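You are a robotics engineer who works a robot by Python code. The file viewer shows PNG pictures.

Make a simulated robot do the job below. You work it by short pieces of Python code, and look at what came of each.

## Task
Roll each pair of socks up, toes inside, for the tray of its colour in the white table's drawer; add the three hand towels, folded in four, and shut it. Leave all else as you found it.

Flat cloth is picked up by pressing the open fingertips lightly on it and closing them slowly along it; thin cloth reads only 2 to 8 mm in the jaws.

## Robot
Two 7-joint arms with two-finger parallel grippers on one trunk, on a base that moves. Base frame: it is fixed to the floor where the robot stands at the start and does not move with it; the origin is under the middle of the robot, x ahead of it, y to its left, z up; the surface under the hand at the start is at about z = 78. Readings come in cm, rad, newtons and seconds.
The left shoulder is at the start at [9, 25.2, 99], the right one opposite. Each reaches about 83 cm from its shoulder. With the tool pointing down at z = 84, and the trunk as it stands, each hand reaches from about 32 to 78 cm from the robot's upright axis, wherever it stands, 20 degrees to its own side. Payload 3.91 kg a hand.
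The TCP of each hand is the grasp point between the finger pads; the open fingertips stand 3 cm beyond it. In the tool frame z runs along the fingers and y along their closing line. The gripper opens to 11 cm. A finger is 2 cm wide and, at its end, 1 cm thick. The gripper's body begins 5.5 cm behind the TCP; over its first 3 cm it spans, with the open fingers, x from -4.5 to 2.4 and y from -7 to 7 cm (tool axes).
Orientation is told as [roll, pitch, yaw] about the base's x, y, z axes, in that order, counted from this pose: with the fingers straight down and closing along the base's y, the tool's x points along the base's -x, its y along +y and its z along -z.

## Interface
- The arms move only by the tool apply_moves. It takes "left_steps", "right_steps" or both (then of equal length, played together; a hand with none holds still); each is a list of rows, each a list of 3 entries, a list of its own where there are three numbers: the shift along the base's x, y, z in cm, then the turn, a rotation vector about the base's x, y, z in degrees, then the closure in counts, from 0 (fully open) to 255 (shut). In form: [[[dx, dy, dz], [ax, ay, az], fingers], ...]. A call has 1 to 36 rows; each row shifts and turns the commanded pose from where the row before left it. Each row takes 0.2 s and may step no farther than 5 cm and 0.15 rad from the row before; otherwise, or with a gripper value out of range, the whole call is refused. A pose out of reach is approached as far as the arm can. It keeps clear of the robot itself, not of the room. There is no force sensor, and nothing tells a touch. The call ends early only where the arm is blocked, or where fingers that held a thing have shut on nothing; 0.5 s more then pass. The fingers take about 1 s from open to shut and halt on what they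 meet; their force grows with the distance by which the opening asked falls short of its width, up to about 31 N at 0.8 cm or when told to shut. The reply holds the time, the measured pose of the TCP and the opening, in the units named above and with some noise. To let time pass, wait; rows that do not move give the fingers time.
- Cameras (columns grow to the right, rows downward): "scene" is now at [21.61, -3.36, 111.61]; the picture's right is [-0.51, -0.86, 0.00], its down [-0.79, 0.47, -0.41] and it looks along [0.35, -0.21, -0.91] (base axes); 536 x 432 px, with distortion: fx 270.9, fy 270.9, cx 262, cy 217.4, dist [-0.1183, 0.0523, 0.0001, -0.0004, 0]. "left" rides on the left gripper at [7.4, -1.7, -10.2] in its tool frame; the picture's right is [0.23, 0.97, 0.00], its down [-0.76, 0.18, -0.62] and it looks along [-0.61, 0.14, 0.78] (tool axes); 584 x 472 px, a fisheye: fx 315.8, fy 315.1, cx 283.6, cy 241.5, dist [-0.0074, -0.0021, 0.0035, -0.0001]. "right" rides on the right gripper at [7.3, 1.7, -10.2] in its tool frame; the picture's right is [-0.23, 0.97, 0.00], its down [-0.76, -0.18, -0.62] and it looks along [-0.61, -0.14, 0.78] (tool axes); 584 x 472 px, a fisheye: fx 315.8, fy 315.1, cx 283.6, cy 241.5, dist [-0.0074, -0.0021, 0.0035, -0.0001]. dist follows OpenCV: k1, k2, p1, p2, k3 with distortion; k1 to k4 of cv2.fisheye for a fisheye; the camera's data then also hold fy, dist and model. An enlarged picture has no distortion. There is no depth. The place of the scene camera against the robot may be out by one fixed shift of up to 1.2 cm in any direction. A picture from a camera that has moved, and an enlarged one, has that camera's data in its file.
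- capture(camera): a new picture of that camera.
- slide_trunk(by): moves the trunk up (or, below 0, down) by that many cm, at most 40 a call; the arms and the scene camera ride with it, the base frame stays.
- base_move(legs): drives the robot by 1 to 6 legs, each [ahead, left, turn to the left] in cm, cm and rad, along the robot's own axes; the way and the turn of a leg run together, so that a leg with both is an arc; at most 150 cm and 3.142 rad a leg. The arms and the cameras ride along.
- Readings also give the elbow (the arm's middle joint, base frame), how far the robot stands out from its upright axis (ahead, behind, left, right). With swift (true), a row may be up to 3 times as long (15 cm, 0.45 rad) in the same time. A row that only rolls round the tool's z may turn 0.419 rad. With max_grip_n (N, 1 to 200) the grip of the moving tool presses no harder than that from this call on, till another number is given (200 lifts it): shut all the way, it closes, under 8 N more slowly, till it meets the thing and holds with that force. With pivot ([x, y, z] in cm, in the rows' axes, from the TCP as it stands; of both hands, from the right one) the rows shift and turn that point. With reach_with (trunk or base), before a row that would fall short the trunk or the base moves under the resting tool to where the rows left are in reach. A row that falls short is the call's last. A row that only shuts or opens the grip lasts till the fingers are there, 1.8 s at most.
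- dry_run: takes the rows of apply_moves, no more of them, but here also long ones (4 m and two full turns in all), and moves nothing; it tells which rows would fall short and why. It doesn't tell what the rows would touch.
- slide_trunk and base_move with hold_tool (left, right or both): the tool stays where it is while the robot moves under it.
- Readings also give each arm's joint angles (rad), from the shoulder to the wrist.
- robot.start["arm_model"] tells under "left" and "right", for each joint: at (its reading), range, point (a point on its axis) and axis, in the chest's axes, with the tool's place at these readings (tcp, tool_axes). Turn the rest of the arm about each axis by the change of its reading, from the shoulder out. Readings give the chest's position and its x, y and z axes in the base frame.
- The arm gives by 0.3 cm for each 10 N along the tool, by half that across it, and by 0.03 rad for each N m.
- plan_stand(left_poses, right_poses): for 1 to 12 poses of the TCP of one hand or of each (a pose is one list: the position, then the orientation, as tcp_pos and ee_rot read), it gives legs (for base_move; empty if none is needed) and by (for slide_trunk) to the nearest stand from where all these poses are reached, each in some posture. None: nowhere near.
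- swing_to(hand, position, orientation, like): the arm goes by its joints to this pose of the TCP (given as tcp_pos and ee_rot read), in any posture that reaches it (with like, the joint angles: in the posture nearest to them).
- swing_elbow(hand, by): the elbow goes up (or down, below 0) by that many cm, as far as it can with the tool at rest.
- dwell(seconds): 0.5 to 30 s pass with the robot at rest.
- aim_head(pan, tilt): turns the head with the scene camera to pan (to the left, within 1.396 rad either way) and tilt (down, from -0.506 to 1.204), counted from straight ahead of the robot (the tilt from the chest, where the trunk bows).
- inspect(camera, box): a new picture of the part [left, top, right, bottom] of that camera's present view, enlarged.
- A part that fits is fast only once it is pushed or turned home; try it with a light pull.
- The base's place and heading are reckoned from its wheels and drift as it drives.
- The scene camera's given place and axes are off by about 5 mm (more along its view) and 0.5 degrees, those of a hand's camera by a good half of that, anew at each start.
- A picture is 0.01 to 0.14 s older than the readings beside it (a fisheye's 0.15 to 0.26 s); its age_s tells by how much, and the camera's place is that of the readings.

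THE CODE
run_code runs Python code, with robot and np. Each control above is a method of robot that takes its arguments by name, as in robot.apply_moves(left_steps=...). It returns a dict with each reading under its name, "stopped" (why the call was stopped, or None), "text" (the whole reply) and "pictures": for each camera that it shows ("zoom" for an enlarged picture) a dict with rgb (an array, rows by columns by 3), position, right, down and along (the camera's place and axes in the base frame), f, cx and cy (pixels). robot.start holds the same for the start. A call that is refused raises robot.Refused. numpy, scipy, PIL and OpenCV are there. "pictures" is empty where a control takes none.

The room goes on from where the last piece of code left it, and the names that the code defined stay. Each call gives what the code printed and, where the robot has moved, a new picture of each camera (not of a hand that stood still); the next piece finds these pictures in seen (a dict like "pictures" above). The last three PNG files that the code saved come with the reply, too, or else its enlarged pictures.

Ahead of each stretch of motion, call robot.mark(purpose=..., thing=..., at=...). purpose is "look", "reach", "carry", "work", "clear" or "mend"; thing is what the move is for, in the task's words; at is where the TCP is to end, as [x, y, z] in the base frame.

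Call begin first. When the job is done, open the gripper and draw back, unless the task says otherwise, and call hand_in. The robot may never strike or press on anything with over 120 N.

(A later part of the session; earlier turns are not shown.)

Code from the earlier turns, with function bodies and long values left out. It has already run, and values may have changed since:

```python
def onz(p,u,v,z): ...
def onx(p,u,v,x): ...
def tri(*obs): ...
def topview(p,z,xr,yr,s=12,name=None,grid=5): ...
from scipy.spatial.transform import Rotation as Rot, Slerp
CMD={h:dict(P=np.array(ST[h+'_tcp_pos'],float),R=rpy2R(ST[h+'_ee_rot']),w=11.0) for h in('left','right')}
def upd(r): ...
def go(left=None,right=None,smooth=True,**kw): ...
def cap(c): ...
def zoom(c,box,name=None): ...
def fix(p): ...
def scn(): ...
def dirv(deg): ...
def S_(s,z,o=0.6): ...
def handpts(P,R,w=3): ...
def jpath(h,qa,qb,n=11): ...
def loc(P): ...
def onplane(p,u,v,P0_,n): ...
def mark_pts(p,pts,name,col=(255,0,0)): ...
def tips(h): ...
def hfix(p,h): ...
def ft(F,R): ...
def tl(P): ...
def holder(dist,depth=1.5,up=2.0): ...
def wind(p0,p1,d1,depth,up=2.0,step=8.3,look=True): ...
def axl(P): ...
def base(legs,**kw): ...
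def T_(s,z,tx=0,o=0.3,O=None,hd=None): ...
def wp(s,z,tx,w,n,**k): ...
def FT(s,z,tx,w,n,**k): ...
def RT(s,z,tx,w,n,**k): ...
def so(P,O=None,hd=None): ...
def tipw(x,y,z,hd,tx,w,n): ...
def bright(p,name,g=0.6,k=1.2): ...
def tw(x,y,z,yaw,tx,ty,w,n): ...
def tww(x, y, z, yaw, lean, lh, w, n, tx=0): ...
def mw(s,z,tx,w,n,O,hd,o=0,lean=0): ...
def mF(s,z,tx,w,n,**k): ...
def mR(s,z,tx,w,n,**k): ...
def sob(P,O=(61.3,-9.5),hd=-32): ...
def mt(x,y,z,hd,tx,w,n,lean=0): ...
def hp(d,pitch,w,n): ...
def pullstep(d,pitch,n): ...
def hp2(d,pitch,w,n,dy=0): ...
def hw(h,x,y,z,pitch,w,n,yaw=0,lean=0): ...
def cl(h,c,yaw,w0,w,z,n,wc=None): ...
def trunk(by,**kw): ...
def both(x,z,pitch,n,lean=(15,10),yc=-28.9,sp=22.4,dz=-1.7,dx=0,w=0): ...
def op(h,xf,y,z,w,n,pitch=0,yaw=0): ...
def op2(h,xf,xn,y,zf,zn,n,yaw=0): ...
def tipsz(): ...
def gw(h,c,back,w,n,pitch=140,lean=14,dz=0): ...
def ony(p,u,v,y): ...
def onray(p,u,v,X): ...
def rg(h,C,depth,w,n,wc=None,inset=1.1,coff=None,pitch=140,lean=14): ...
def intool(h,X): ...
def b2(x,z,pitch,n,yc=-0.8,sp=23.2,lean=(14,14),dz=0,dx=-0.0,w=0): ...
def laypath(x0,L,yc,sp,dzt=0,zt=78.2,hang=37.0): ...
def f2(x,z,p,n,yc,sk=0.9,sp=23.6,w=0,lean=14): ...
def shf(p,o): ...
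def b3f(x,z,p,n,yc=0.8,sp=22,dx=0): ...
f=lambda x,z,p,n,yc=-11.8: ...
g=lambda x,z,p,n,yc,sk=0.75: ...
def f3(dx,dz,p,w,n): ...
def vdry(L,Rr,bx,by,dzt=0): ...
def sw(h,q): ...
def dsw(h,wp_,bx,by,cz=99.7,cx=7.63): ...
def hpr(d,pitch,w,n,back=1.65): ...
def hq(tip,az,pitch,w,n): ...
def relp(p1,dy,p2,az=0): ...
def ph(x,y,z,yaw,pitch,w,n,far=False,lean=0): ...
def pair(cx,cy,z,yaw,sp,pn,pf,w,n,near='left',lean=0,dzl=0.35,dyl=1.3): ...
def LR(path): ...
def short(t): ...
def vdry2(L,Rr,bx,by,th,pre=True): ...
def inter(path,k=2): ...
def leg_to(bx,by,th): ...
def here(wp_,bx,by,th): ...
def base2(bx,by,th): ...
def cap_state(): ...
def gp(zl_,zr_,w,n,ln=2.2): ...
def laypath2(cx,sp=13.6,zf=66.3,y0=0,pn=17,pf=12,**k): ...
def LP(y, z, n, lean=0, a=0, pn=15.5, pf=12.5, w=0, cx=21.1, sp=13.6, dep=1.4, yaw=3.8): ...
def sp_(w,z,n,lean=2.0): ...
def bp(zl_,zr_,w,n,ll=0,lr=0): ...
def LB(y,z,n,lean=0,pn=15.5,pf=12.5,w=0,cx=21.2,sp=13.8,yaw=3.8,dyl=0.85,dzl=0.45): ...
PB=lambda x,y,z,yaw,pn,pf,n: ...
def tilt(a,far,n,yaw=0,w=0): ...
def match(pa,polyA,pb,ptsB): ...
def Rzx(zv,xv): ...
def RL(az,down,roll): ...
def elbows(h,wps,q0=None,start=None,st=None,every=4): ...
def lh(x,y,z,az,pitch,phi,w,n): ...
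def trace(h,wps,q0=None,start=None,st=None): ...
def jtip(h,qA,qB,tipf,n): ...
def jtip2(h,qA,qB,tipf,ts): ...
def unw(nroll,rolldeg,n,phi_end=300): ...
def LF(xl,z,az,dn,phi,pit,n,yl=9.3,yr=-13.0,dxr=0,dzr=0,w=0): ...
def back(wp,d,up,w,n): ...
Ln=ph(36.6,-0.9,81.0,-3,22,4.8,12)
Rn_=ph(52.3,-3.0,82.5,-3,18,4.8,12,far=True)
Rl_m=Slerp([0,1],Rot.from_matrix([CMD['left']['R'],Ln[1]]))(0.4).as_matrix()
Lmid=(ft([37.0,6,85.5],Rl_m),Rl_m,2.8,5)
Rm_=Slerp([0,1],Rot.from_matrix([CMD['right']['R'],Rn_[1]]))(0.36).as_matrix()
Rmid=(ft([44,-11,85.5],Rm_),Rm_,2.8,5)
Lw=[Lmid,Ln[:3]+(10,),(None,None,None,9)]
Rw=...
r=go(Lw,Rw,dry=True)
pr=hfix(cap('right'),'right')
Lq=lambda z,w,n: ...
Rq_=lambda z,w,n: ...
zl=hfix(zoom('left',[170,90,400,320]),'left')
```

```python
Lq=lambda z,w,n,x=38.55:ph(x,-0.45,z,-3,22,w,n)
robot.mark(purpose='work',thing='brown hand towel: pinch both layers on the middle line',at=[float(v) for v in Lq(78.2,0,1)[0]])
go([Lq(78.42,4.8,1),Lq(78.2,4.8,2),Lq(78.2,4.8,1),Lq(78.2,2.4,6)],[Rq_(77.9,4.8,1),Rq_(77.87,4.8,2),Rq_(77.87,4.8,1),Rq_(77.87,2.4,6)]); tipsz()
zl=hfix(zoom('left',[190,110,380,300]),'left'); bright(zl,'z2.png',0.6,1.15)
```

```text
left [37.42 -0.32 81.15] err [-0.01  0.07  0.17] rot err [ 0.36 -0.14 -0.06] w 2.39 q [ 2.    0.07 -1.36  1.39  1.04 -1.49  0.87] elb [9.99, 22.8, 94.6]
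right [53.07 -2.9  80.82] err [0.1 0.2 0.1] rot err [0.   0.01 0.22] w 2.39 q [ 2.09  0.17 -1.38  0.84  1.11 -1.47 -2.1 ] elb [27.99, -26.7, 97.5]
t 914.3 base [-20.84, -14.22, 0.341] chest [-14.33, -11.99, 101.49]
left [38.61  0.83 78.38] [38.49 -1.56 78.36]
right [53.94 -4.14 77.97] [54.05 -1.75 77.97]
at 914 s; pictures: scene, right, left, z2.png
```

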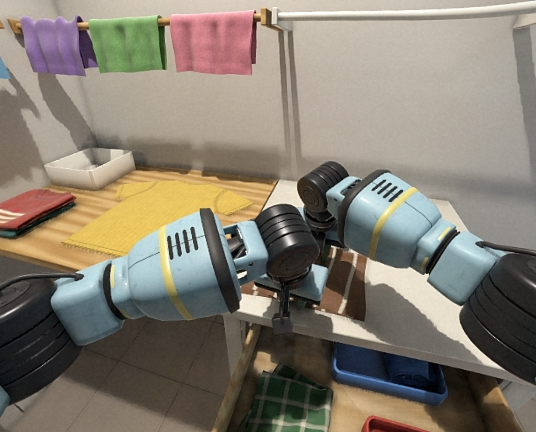

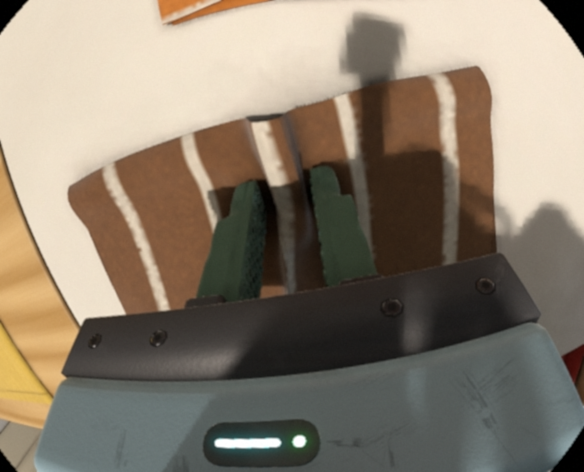

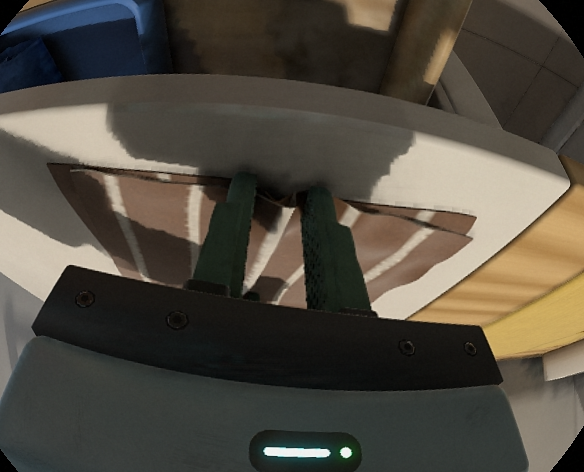

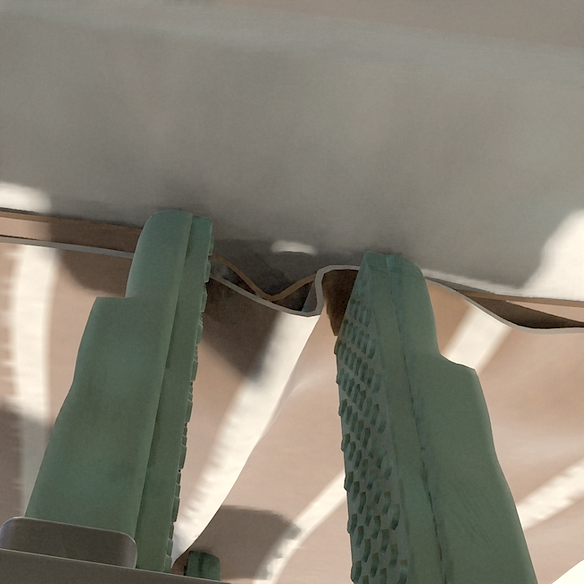

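```python
go([Lq(78.22,0.3,6),Lq(78.3,0,2),Lq(78.3,0,1)],[Rq_(77.87,0.3,6),Rq_(77.93,0,2),Rq_(77.93,0,1)]); tipsz()
zl=hfix(zoom('left',[220,130,350,260]),'left'); bright(zl,'z2.png',0.55,1.2)
zr=hfix(zoom('right',[210,90,360,240]),'right'); bright(zr,'z3.png',0.6,1.15)
```

```text
left [37.45 -0.28 81.15] err [0.02 0.11 0.07] rot err [ 0.37 -0.08 -0.23] w 0.79 q [ 2.    0.07 -1.36  1.39  1.04 -1.48  0.87] elb [9.9, 22.8, 94.57]
right [53.02 -2.89 80.82] err [0.05 0.21 0.04] rot err [-0.01 -0.22  0.27] w 0.95 q [ 2.09  0.18 -1.38  0.85  1.1  -1.48 -2.09] elb [28.01, -26.8, 97.5]
t 917.4 base [-20.84, -14.22, 0.341] chest [-14.31, -11.98, 101.49]
left [38.6   0.07 78.37] [38.55 -0.72 78.37]
right [53.93 -3.41 77.97] [53.98 -2.46 77.97]
at 917 s; pictures: scene, right, left, z2.png, z3.png
```

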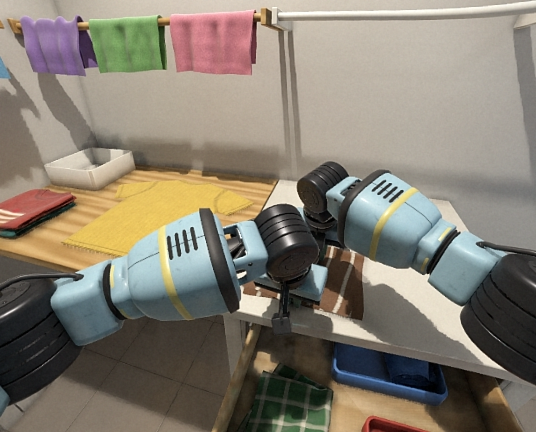

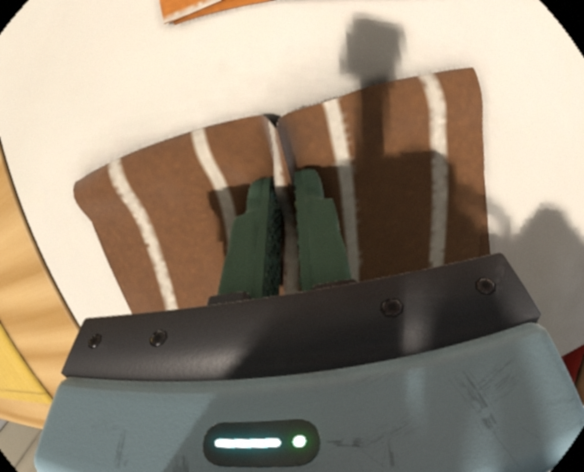

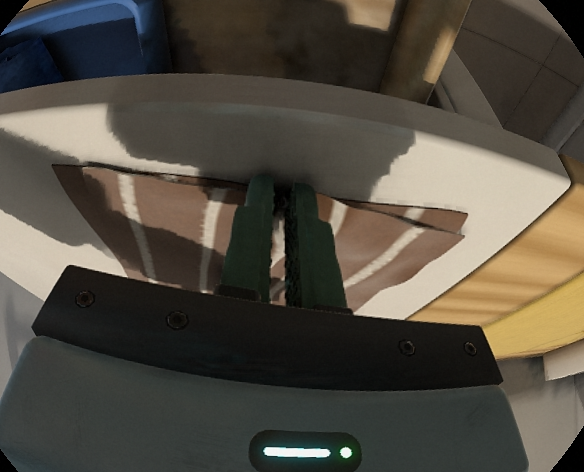

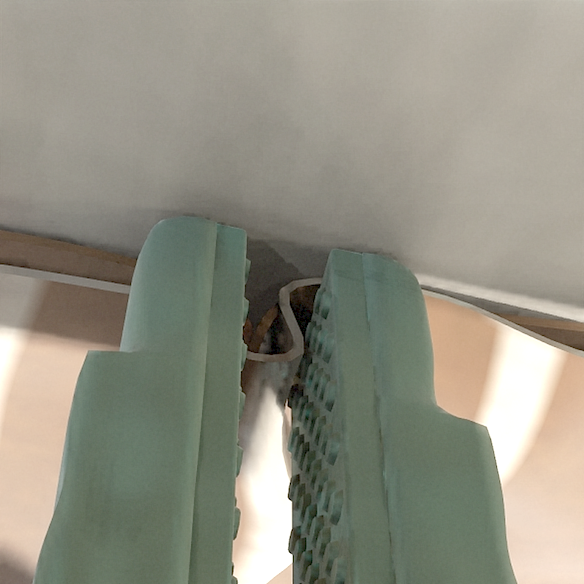

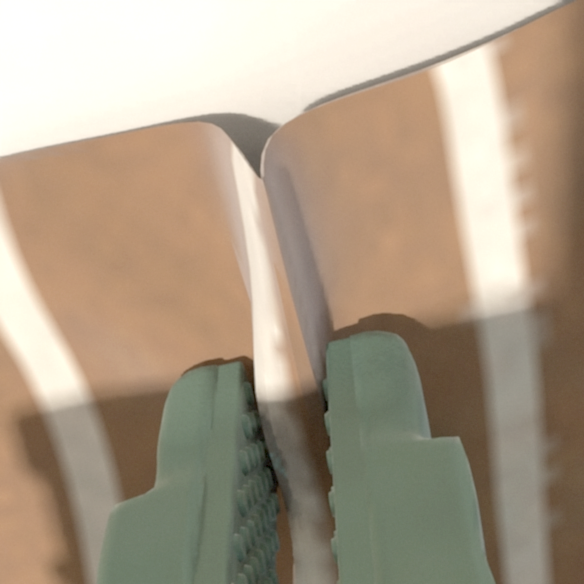

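```python
robot.mark(purpose='work',thing='brown hand towel: raise the middle ridge',at=[float(v) for v in Lq(80.6,0,1)[0]])
go([Lq(80.6,0,6)],[Rq_(80.5,0,6)]); tipsz()
zl=hfix(zoom('left',[200,110,370,280]),'left'); bright(zl,'z2.png',0.55,1.2)
```

```text
left [37.4  -0.36 83.32] err [-0.03  0.03 -0.06] rot err [ 0.21 -0.13 -0.35] w 0.77 q [ 2.03  0.07 -1.33  1.4   1.07 -1.52  0.86] elb [10.09, 22.79, 95.61]
right [53.1  -2.92 83.33] err [ 0.13  0.18 -0.02] rot err [-0.01 -0.11  0.27] w 0.95 q [ 2.14  0.18 -1.4   0.85  1.15 -1.5  -2.1 ] elb [28.08, -26.81, 98.98]
t 919.1 base [-20.84, -14.22, 0.341] chest [-14.25, -12.01, 101.4]
left [38.55 -0.03 80.54] [38.51 -0.8  80.54]
right [54.01 -3.44 80.48] [54.05 -2.49 80.48]
at 919 s; pictures: scene, right, left, z2.png
```

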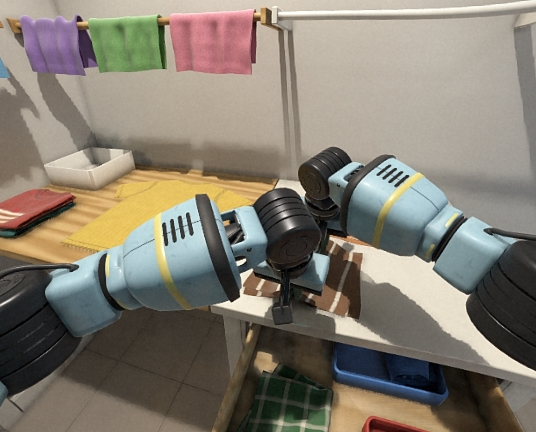

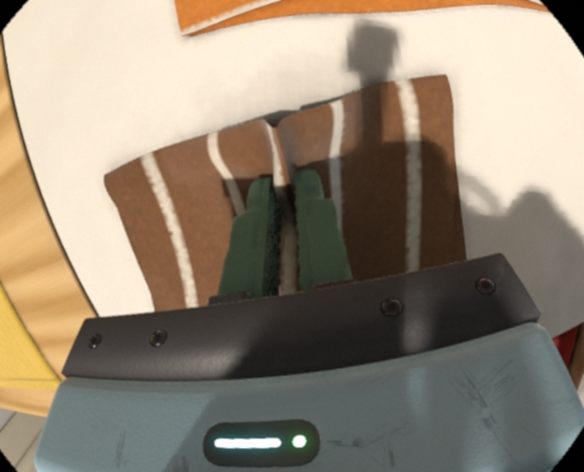

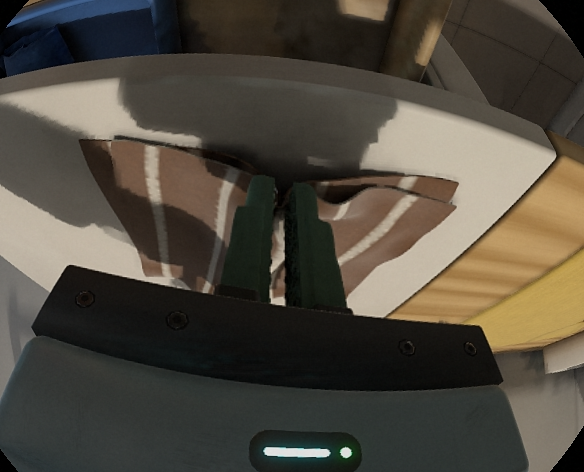

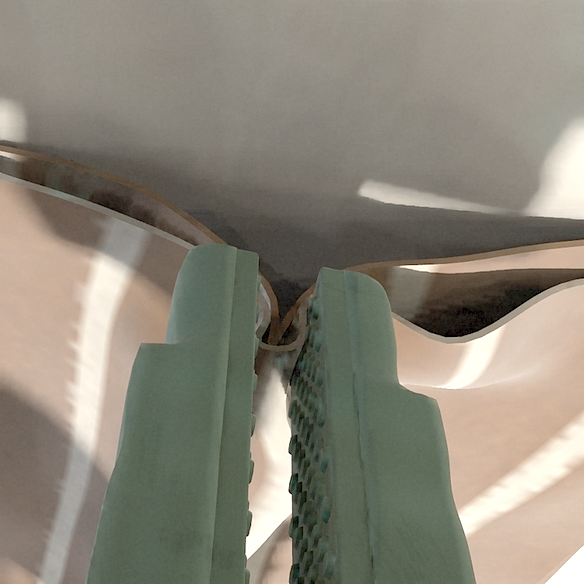

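```python
print('apex',onz(zl,278,348,81.8).round(2),'hem legs',onz(zl,330,272,79.8).round(2),onz(zl,450,258,78.3).round(2),onz(zl,150,190,78.3).round(2))
Lr=lambda z,w,n,x=38.55,p=22:ph(x,-0.45,z,-3,p,w,n)
robot.mark(purpose='work',thing='brown hand towel: grip both layers below the top of the ridge',at=[float(v) for v in Lr(78.3,0,1)[0]])
go([Lr(80.5,3.0,3),Lr(79.6,5.6,3),Lr(78.27,5.6,3),Lr(78.27,5.6,1),Lr(78.27,1.9,7)]); tipsz()
zl=hfix(zoom('left',[190,110,390,310]),'left'); bright(zl,'z2.png',0.55,1.2)
```

```text
apex [37.3  -0.34 81.8 ] hem legs [37.93  0.38 79.8 ] [38.82  2.52 78.3 ] [38.43 -2.55 78.3 ]
left [37.51 -0.32 81.18] err [0.08 0.07 0.13] rot err [ 0.11 -0.01 -0.28] w 1.76 q [ 2.01  0.07 -1.36  1.39  1.06 -1.48  0.87] elb [10.0, 22.82, 94.69]
right [53.08 -2.92 83.31] err [ 0.11  0.18 -0.04] rot err [-0.01 -0.22  0.27] w 0.95 q [ 2.14  0.18 -1.4   0.85  1.15 -1.5  -2.1 ] elb [28.08, -26.81, 98.98]
t 933.2 base [-20.84, -14.22, 0.341] chest [-14.26, -11.97, 101.35]
left [38.68  0.5  78.4 ] [38.58 -1.26 78.4 ]
right [53.99 -3.44 80.46] [54.04 -2.49 80.46]
at 933 s; pictures: scene, left, z2.png
```

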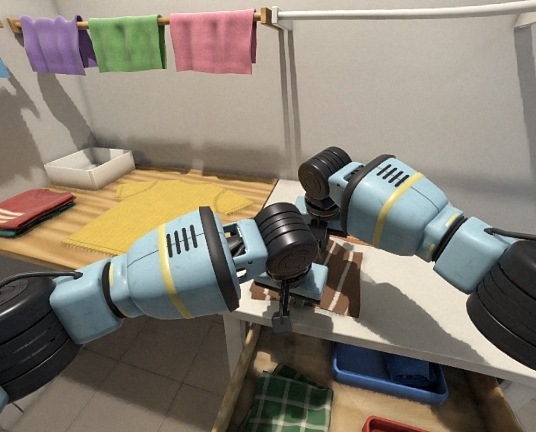

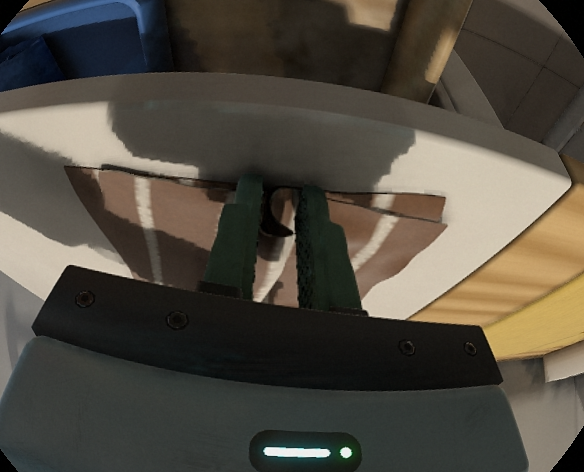

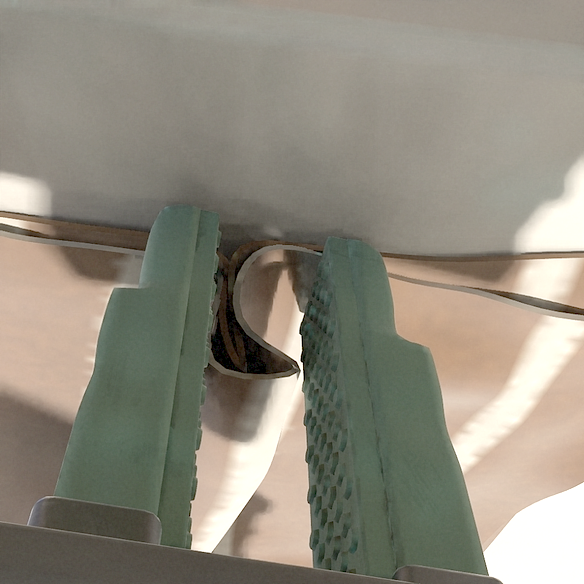

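```python
zlA=zl
for nm,(u,v) in (('inner apex',(238,365)),('outer apex',(298,372)),('shoulder',(212,362))):
    print(nm,[onx(zl,u,v,x).round(2) for x in (37.6,38.1)])
print('hems',onz(zl,140,228,78.0).round(2),onz(zl,140,254,78.15).round(2),onz(zl,400,255,78.0).round(2),onz(zl,400,279,78.15).round(2))
Lr=lambda z,w,n,x=38.55,p=22,y=-0.45:ph(x,y,z,-3,p,w,n)
go([Lr(78.7,1.9,2,38.5,23),Lr(78.72,1.9,3,38.0,30,-0.7)],quiet=True); tipsz()
zlB=hfix(zoom('left',[190,110,390,310]),'left'); bright(zlB,'z2.png',0.55,1.2)
```

```text
inner apex [array([37.6 , -0.6 , 80.86]), array([38.1 , -0.57, 80.56])]
outer apex [array([37.6 ,  0.34, 80.82]), array([38.1 ,  0.42, 80.51])]
shoulder [array([37.6 , -1.01, 80.88]), array([38.1 , -1.  , 80.57])]
hems [38.21 -2.57 78.  ] [38.75 -2.54 78.15] [37.76  2.03 78.  ] [38.24  2.17 78.15]
left [38.02  0.21 78.69] [37.92 -1.54 78.68]
right [54.02 -3.45 80.44] [54.07 -2.5  80.44]
at 935 s; pictures: scene, left, z2.png
```

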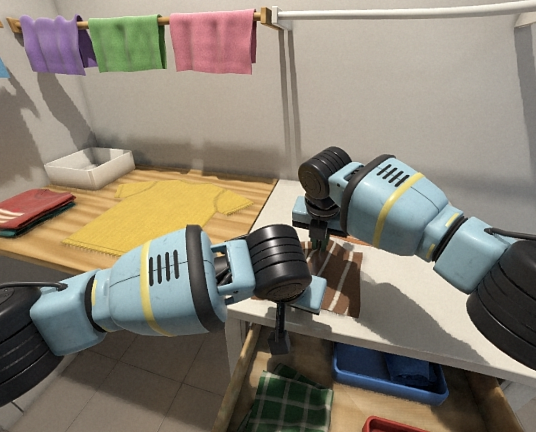

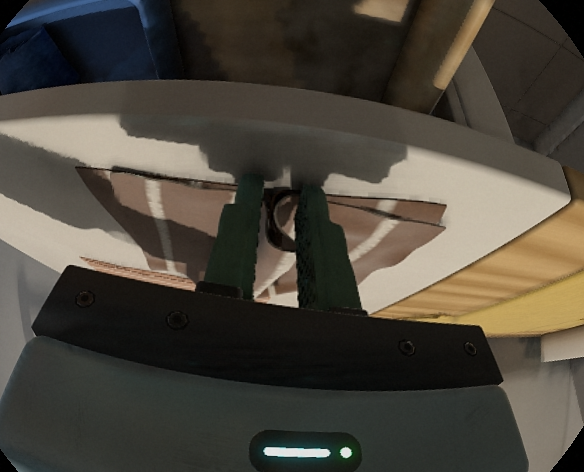

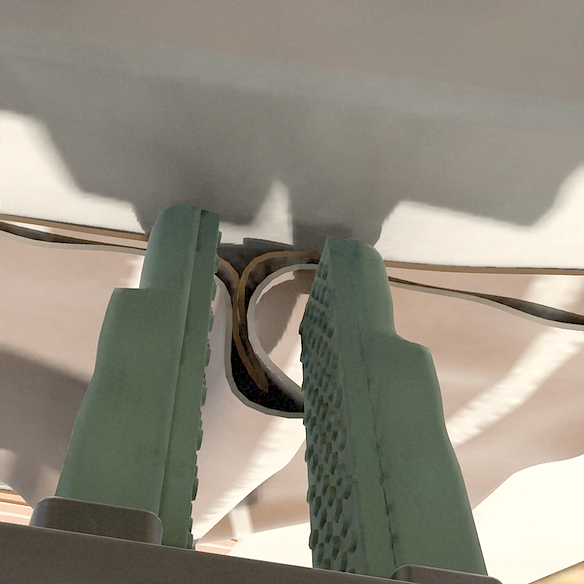

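```python
print(tri((zlA,238,365),(zlB,265,390)))
print('hem',onz(zlB,300,252,78.1).round(2),onz(zlB,300,266,78.3).round(2))
go([Lr(78.68,1.9,1,38.15,30,-0.8),Lr(78.68,0,5,38.15,30,-0.8),Lr(78.68,0,2,38.15,30,-0.8)]); tipsz()
zlC=hfix(zoom('left',[190,110,390,310]),'left'); bright(zlC,'z2.png',0.55,1.2)
```

```text
(array([37.16, -0.49, 81.1 ]), [0.14, 0.14])
hem [37.67  0.02 78.1 ] [37.82  0.06 78.3 ]
left [36.7  -0.64 81.2 ] err [ 0.05  0.08 -0.08] rot err [ 0.09 -0.09 -0.27] w 0.38 q [ 1.98  0.13 -1.38  1.55  0.92 -1.43  0.98] elb [9.2, 24.61, 93.7]
right [53.1  -2.92 83.29] err [ 0.13  0.18 -0.06] rot err [-0.01 -0.22  0.27] w 0.95 q [ 2.14  0.18 -1.4   0.85  1.15 -1.5  -2.1 ] elb [28.08, -26.81, 98.98]
t 941.5 base [-20.84, -14.22, 0.341] chest [-14.23, -11.97, 101.34]
left [38.21 -0.53 78.6 ] [38.19 -0.91 78.6 ]
right [54.01 -3.44 80.44] [54.06 -2.49 80.44]
at 942 s; pictures: scene, left, z2.png
```

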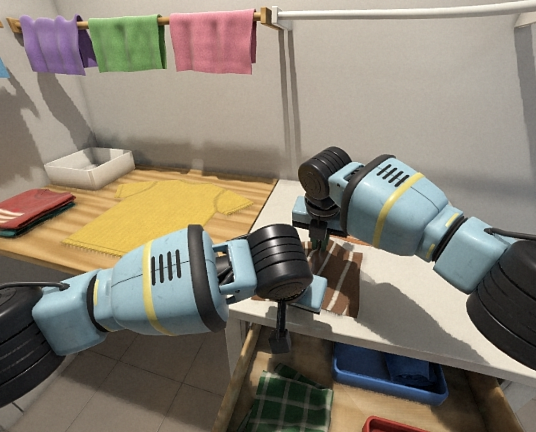

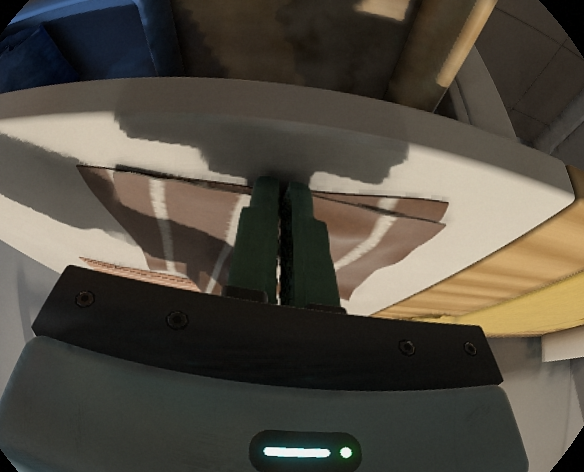

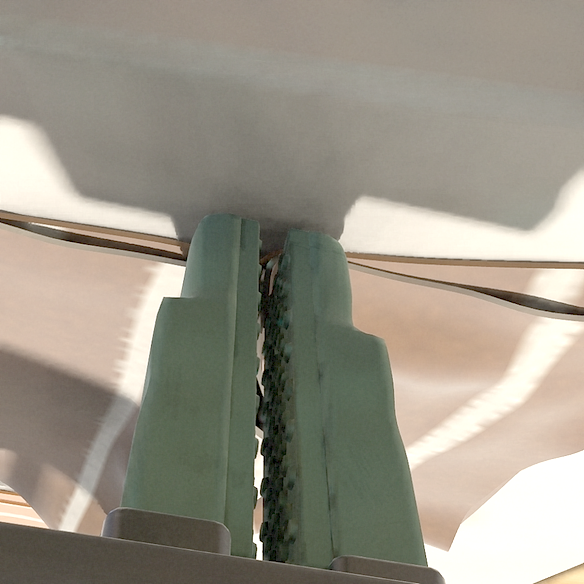

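```python
def PQ(x,y,z,yaw,pn,pf,n,lean=0,w=0,sp=15.7,dyl=1.4,dzl=-0.45):
    # x,y,z: NEAR tips in the right hand's frame
    d=dirv(yaw)*sp
    return ph(x,y+dyl,z+dzl,yaw,pn,w,n,False,lean),ph(x+d[0],y+d[1],z,yaw,pf,w,n,True,lean)
print(PQ(38.15,-2.25,80.5,-3,30,18,1)[1][0],CMD['right']['P'])
path=[PQ(38.15,-2.25,82.0,-3,29,18,4),PQ(37.6,-2.1,86.5,-2,26,17,5),PQ(35.5,-1.0,91,-0.5,23,16,5)]
Lw,Rw=LR(path); r=go(Lw,Rw,dry=True)
if 'every row' in r['text']:
    robot.mark(purpose='carry',thing='brown hand towel, folded in four, to the drawer',at=[float(v) for v in Lw[-1][0]])
    go(Lw,Rw); tipsz()
    zl=hfix(zoom('left',[170,60,400,290]),'left'); bright(zl,'z2.png',0.55,1.2)
    ps=scn(); topview(ps,74,(0,40),(-22,14),14,'t.png')
```

```text
[52.9  -3.02 83.35] [52.97 -3.1  83.35]
left rows 14 max step 1.1 max deg 0.67
right rows 14 max step 1.13 max deg 0.36
every row is in reach
left [34.37  0.49 93.18] err [ 0.04  0.08 -0.13] rot err [-0.16 -0.2  -0.37] w 0.38 q [ 2.16  0.11 -1.22  1.52  1.17 -1.7   0.96] elb [9.89, 24.32, 100.3]
right [50.52 -0.98 93.83] err [ 0.15  0.15 -0.05] rot err [-0.22  0.19  0.35] w 0.95 q [ 2.29  0.11 -1.31  0.79  1.21 -1.69 -2.16] elb [27.2, -24.69, 104.48]
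t 944.9 base [-20.84, -14.22, 0.341] chest [-14.26, -12.0, 101.51]
left [35.55  0.65 90.42] [35.55  0.27 90.42]
right [51.34 -1.47 90.95] [51.34 -0.52 90.94]
at 945 s; pictures: scene, right, left, z2.png, t.png
```

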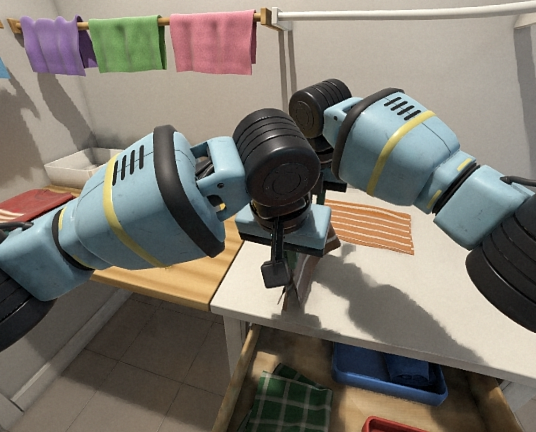

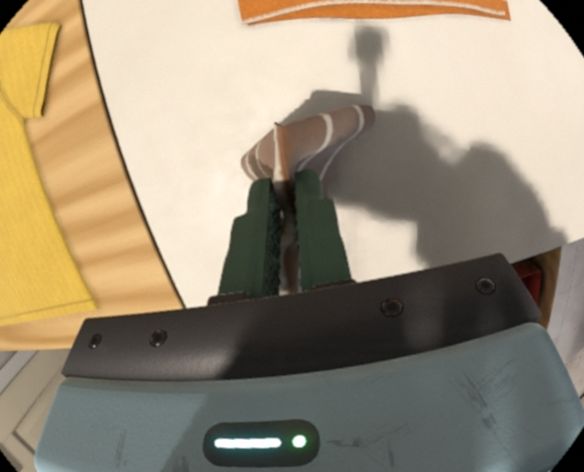

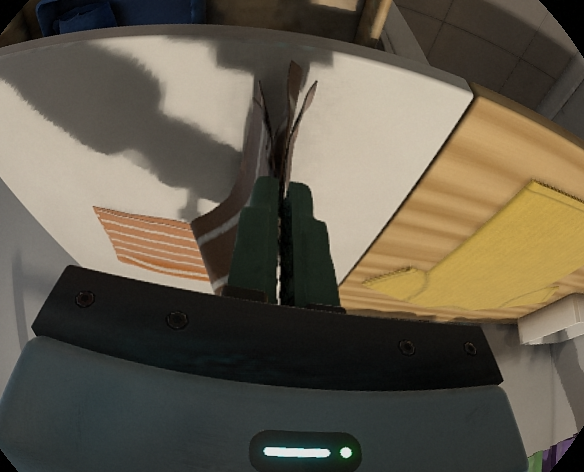

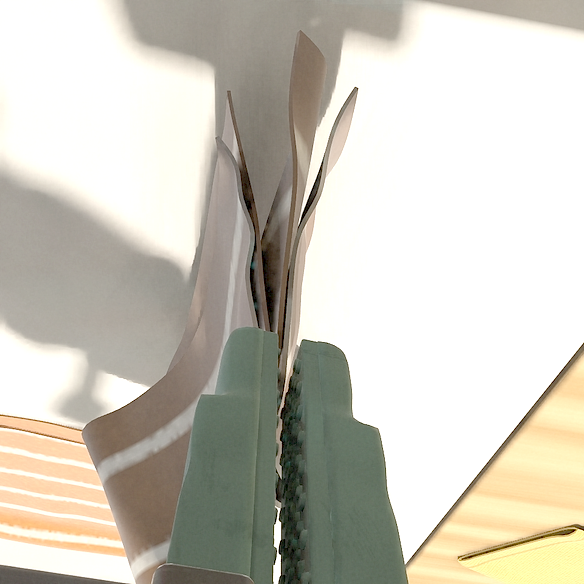

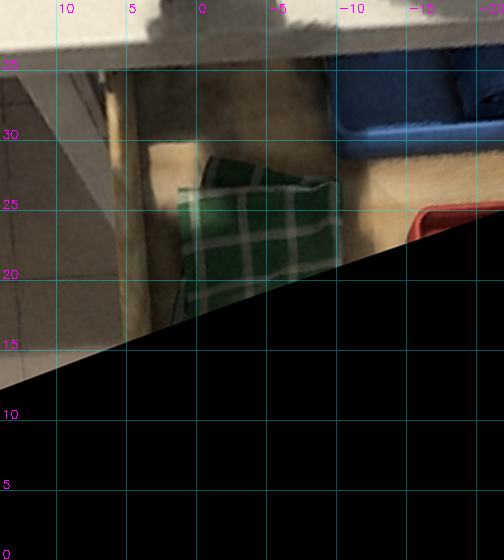

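```python
r=robot.aim_head(pan=0.05,tilt=0.9); upd(r)
ps=scn(); topview(ps,73.8,(-2,40),(-22,14),14,'t.png'); topview(ps,66.5,(-2,40),(-22,14),14,'t2.png')
def LQ(y,z,n,lean=0,pn=16,pf=12.5,w=0,x=12.4,yaw=3.8,a=0):
    # y = middle of the two grips, right frame
    return PQ(x-0.066*(y+9.2),y-0.52,z,yaw,pn,pf,n,lean,w,15.7,1.25+0.85*np.sin(np.radians(a)),0.4-0.85*np.cos(np.radians(a)))
lay=[PQ(24,5,91.5,2,20,14,5),LQ(11,89,5,pn=17),LQ(12.5,81.5,4),LQ(8.7,77.9,3),LQ(4,77,3,a=15),LQ(-0.5,75.8,3,3,a=30),LQ(-5.3,73.2,4,7,a=45),LQ(-8.3,70.2,3,10,a=60),LQ(-9.2,68.4,2,10,a=70)]
Lw,Rw=LR(lay); r=go(Lw,Rw,dry=True); e=elbows('left',Lw); e=elbows('right',Rw)
```

```text
left rows 32 max step 3.59 max deg 1.0
right rows 32 max step 3.67 max deg 1.0
every row is in reach
left elbow lowest [ 8.  18.9 85.5] row 31 end [ 8.  18.9 85.5] q [ 1.73 -0.02 -1.63  2.05  0.88 -1.95  1.68]
right elbow lowest [ 26.2 -43.5  89.3] row 31 end [ 26.2 -43.5  89.3] q [ 1.77  0.66 -1.45  2.09  0.98 -1.47 -1.43]
at 947 s; pictures: scene, t.png, t2.png
```

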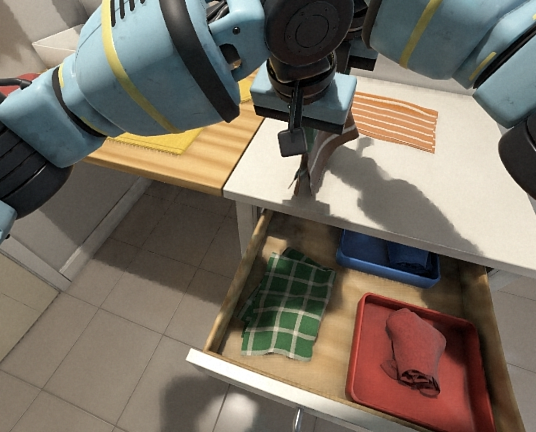

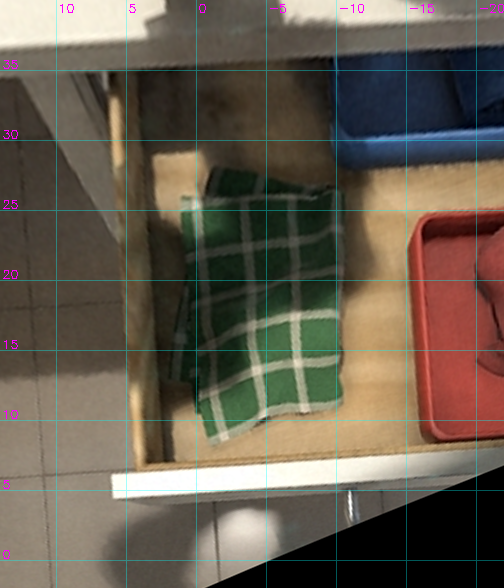

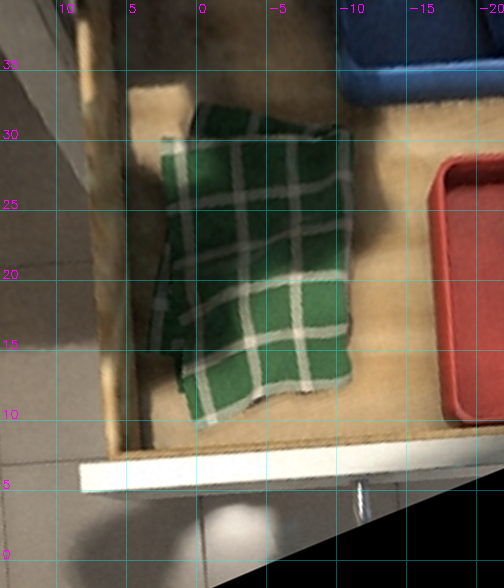

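```python
def LQ(y,z,n,lean=0,pn=16,pf=12.5,w=0,x=11.8,yaw=3.8,a=0):
    return PQ(x-0.066*(y+9.2),y-0.52,z,yaw,pn,pf,n,lean,w,15.7,1.25+0.85*np.sin(np.radians(a)),0.4-0.85*np.cos(np.radians(a)))
lay=[PQ(24,5,91.5,2,20,14,5),LQ(11,89,5,pn=17),LQ(12.5,81.5,4),LQ(8.7,77.9,3),LQ(4,77,3,a=15),LQ(-0.5,75.8,3,3,a=30)]
Lw,Rw=LR(lay); r=go(Lw,Rw,dry=True)
if 'every row' in r['text']:
    robot.mark(purpose='carry',thing='brown hand towel into the drawer',at=[float(v) for v in LQ(-9.2,68.4,2,10,a=70)[0][0]])
    go(Lw,Rw); tipsz()
```

```text
left rows 23 max step 3.73 max deg 1.0
right rows 23 max step 3.81 max deg 1.0
every row is in reach
left [10.45  0.52 78.31] err [ 0.04  0.07 -0.03] rot err [-0.36  0.03 -0.35] w 0.36 q [ 2.02  0.31 -1.58  2.37  1.15 -1.74  1.73] elb [6.51, 30.1, 94.81]
right [26.33 -0.03 78.7 ] err [ 0.08  0.15 -0.02] rot err [-0.14 -0.13  0.13] w 0.95 q [ 2.1   0.32 -1.56  1.86  1.25 -1.58 -1.32] elb [28.91, -31.39, 97.21]
t 952.3 base [-20.84, -14.22, 0.341] chest [-14.26, -11.99, 101.43]
left [11.25  0.88 75.44] [11.28  0.52 75.42]
right [27.01 -0.31 75.75] [26.94  0.63 75.8 ]
at 952 s; pictures: scene, right, left
```

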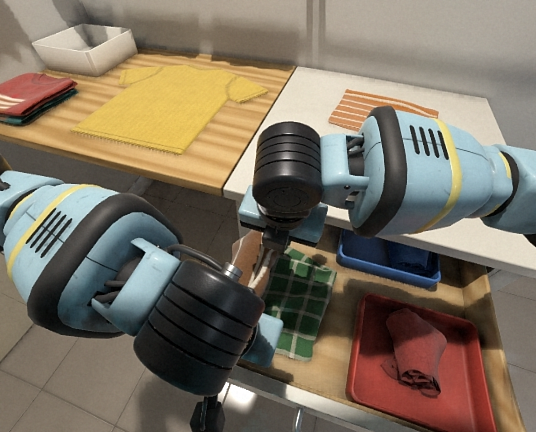

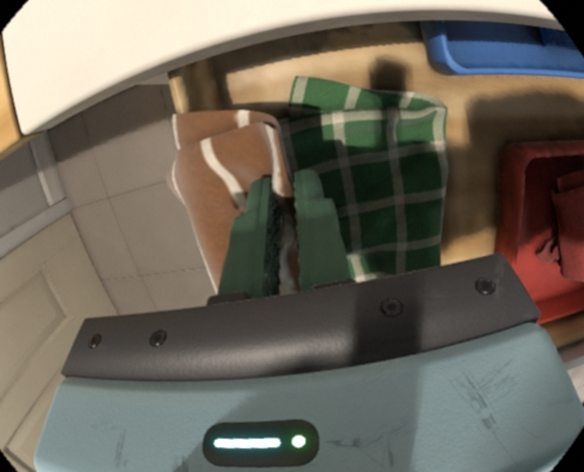

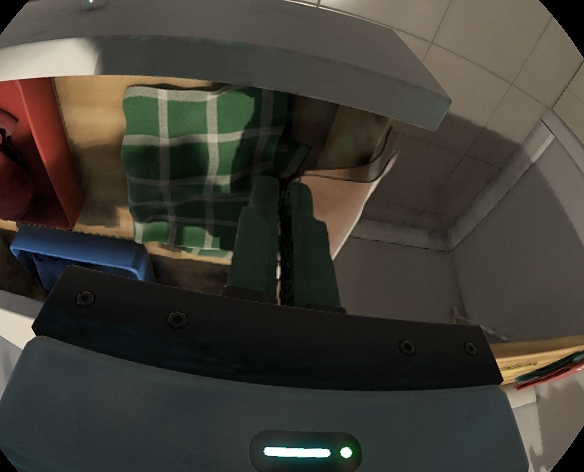

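```python
zl=hfix(zoom('left',[250,110,420,280]),'left'); bright(zl,'z1.png',0.5,1.25)
zr=hfix(zoom('right',[150,80,340,270]),'right'); bright(zr,'z2.png',0.7,1.1)
zs=fix(zoom('scene',[215,215,315,295])); bright(zs,'z3.png',0.7,1.1)
```

```text
at 953 s; pictures: z1.png, z2.png, z3.png
```

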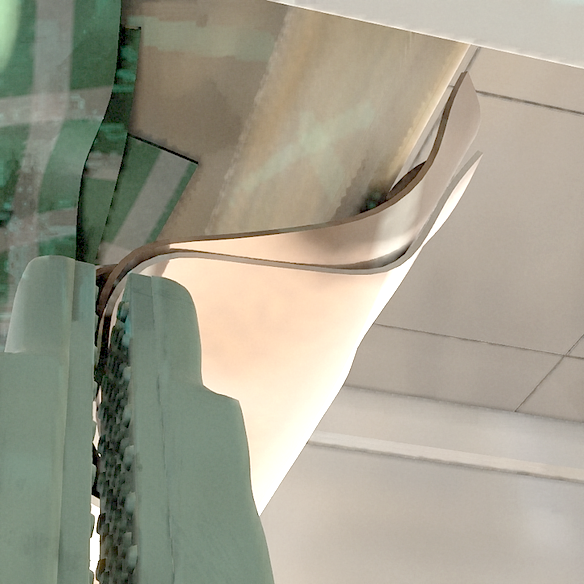

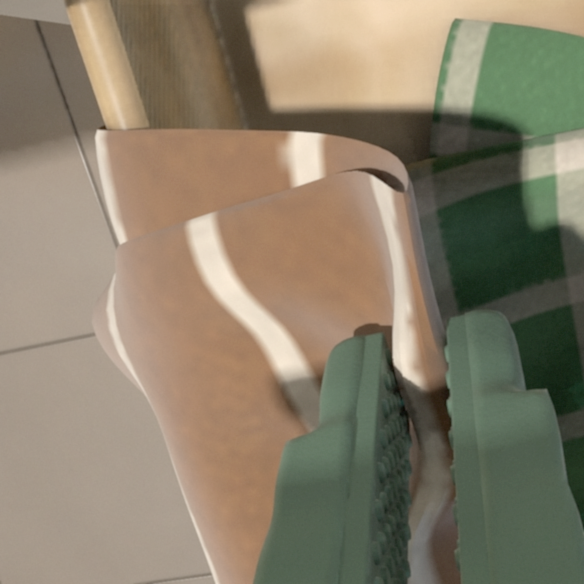

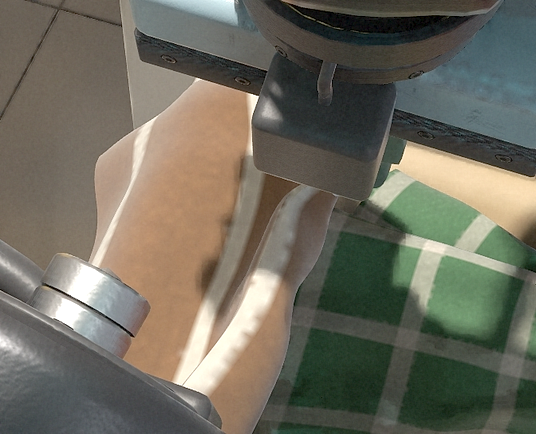

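```python
def LQ(y,z,n,lean=0,pn=16,pf=12.5,w=0,x=11.7,yaw=3.8,a=0,sp=16.15):
    return PQ(x-0.066*(y+9.2),y-0.52,z,yaw,pn,pf,n,lean,w,sp,1.25+0.85*np.sin(np.radians(a)),0.4-0.85*np.cos(np.radians(a)))
lay=[LQ(-5.3,73.2,4,7,a=45),LQ(-8.3,70.2,4,10,a=60),LQ(-9.3,68.3,3,10,a=70)]
Lw,Rw=LR(lay); r=go(Lw,Rw,dry=True)
if 'every row' in r['text']:
    go(Lw,Rw); tipsz()
    zl=hfix(zoom('left',[230,90,470,330]),'left'); bright(zl,'z1.png',0.5,1.25)
```

```text
left rows 11 max step 1.51 max deg 1.0
right rows 11 max step 1.57 max deg 1.0
every row is in reach
left [10.93 -8.25 71.2 ] err [ 0.02  0.08 -0.05] rot err [-0.08  0.05 -0.46] w 0.36 q [ 1.97 -0.06 -1.79  2.07  1.06 -1.74  1.84] elb [10.61, 18.59, 92.3]
right [27.37 -9.12 71.09] err [ 0.16  0.18 -0.09] rot err [-0.15  0.1   0.07] w 0.95 q [ 1.94  0.66 -1.64  2.09  1.04 -1.35 -1.36] elb [27.52, -43.0, 93.09]
t 955.5 base [-20.84, -14.22, 0.341] chest [-14.25, -11.99, 101.41]
left [11.71 -7.53 68.39] [11.73 -7.88 68.33]
right [28.01 -9.04 68.12] [27.95 -8.11 68.28]
at 956 s; pictures: scene, right, left, z1.png
```

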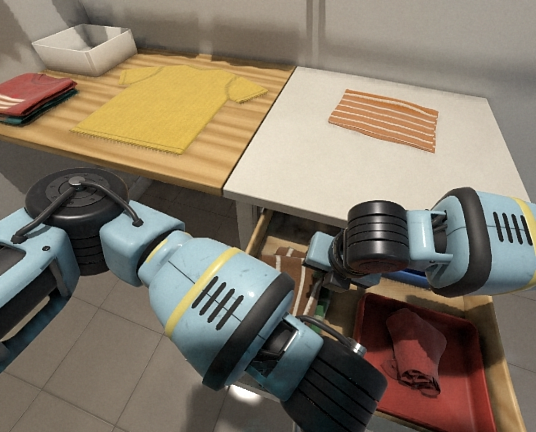

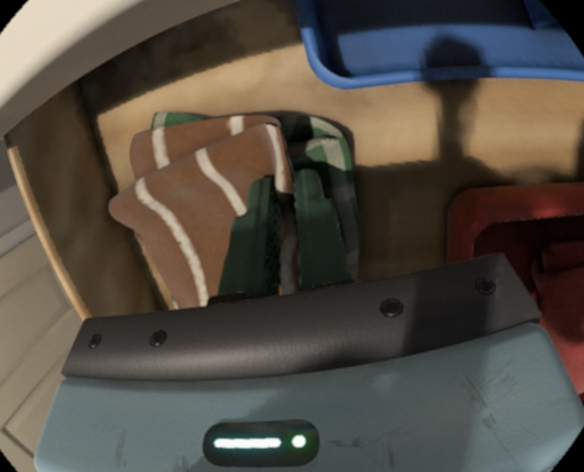

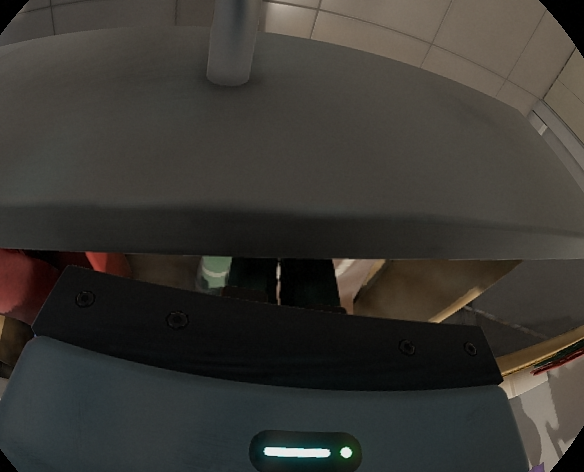

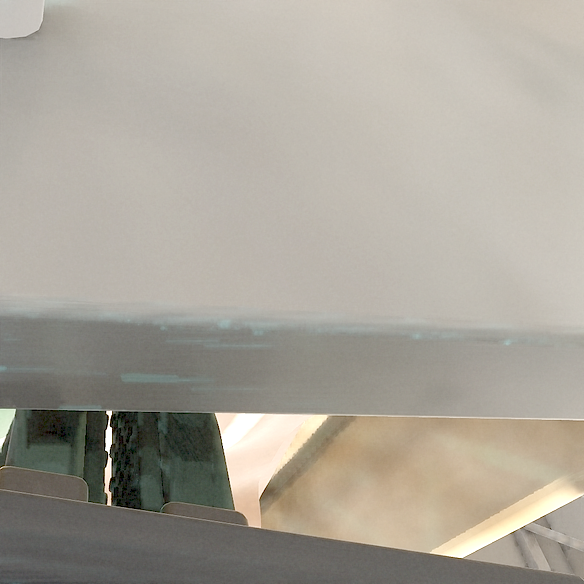

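```python
def shiftw(pp,dy,dz,w,n,dx=0): return tuple((p+np.array([dx,dy,dz]),R,w,n) for p,R,_,_ in pp)
B_=LQ(-9.3,68.3,3,10,a=70)
rel=[shiftw(B_,-0.9,0.1,2.2,4),shiftw(B_,-2.0,0.15,2.2,3),shiftw(B_,-3.2,1.0,2.2,2),shiftw(B_,-3.6,4.0,2.2,2),LQ(-13.5,81,5,3,w=2.2,x=12.5)]
Lw,Rw=LR(rel); r=go(Lw,Rw,dry=True); e=elbows('left',Lw); e=elbows('right',Rw)
if 'every row' in r['text']:
    robot.mark(purpose='clear',thing='brown hand towel',at=[float(v) for v in Lw[-1][0]])
    go(Lw,Rw); tipsz()
    pl=hfix(cap('left'),'left'); bright(pl,'l.png',0.6,1.15)
    pr=hfix(cap('right'),'right'); topview(pr,67.5,(5,40),(-20,10),16,'t.png')
```

```text
left rows 16 max step 1.76 max deg 1.4
right rows 16 max step 1.92 max deg 1.4
every row is in reach
left elbow lowest [10.9 16.5 92.1] row 6 end [11.8 15.8 97.1] q [ 2.08 -0.15 -1.47  2.04  1.27 -1.86  1.84]
right elbow lowest [ 27.4 -43.3  93.2] row 0 end [ 27.7 -45.  100.7] q [ 2.2   0.73 -1.51  2.17  1.39 -1.6  -1.43]
left [ 12.02 -12.98  83.39] err [ 0.05 -0.   -0.04] rot err [ 0.08  0.05 -0.34] w 2.18 q [ 2.21 -0.14 -1.54  2.04  1.35 -1.72  1.86] elb [11.9, 16.19, 101.0]
right [ 28.43 -13.05  83.87] err [ 0.17  0.1  -0.05] rot err [0.13 0.06 0.08] w 2.27 q [ 2.19  0.73 -1.5   2.16  1.39 -1.61 -1.44] elb [27.69, -44.98, 100.52]
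t 959.2 base [-20.84, -14.22, 0.341] chest [-14.27, -11.99, 101.49]
left [ 12.77 -11.69  80.57] [ 12.9  -13.86  80.45]
right [ 29.14 -13.98  80.88] [ 28.99 -11.72  81.01]
at 959 s; pictures: scene, right, left, l.png, t.png
```

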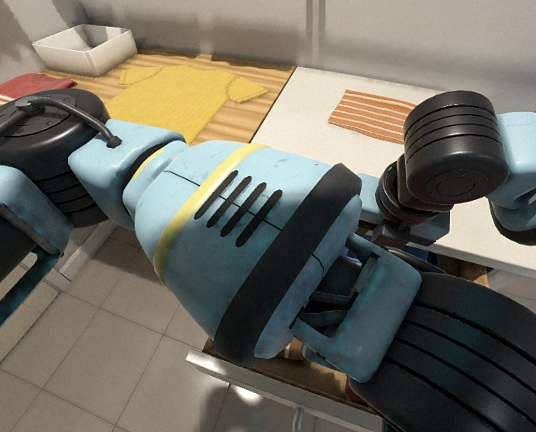

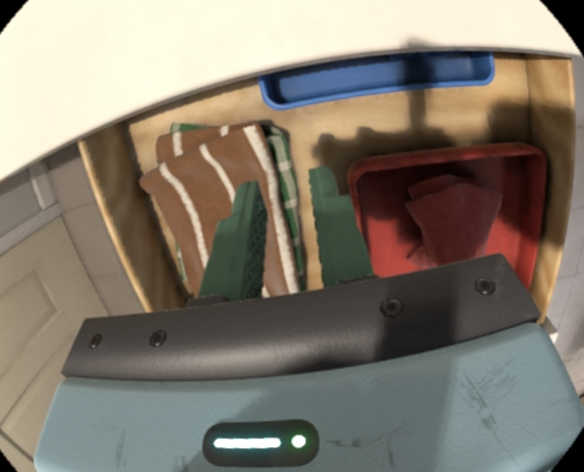

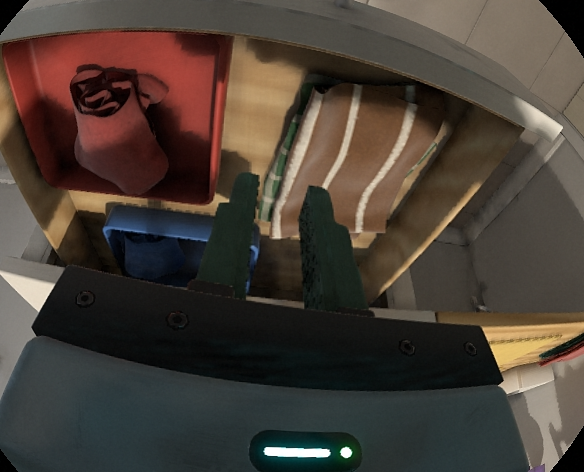

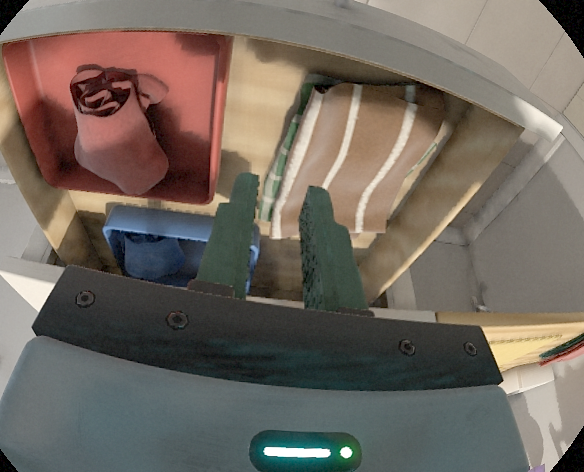

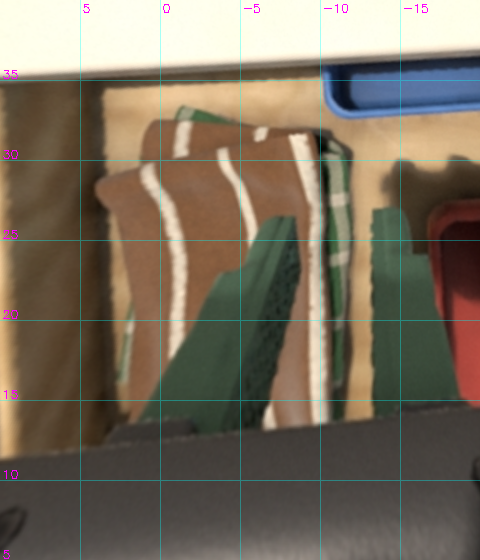

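```python
zl=hfix(zoom('left',[260,60,460,260]),'left'); bright(zl,'z1.png',0.55,1.2)
zr=hfix(zoom('right',[125,100,325,300]),'right'); bright(zr,'z2.png',0.7,1.1)
topview(hfix(cap('left'),'left'),67.5,(5,40),(-20,10),16,'t.png')
```

```text
at 959 s; pictures: z1.png, z2.png, t.png
```

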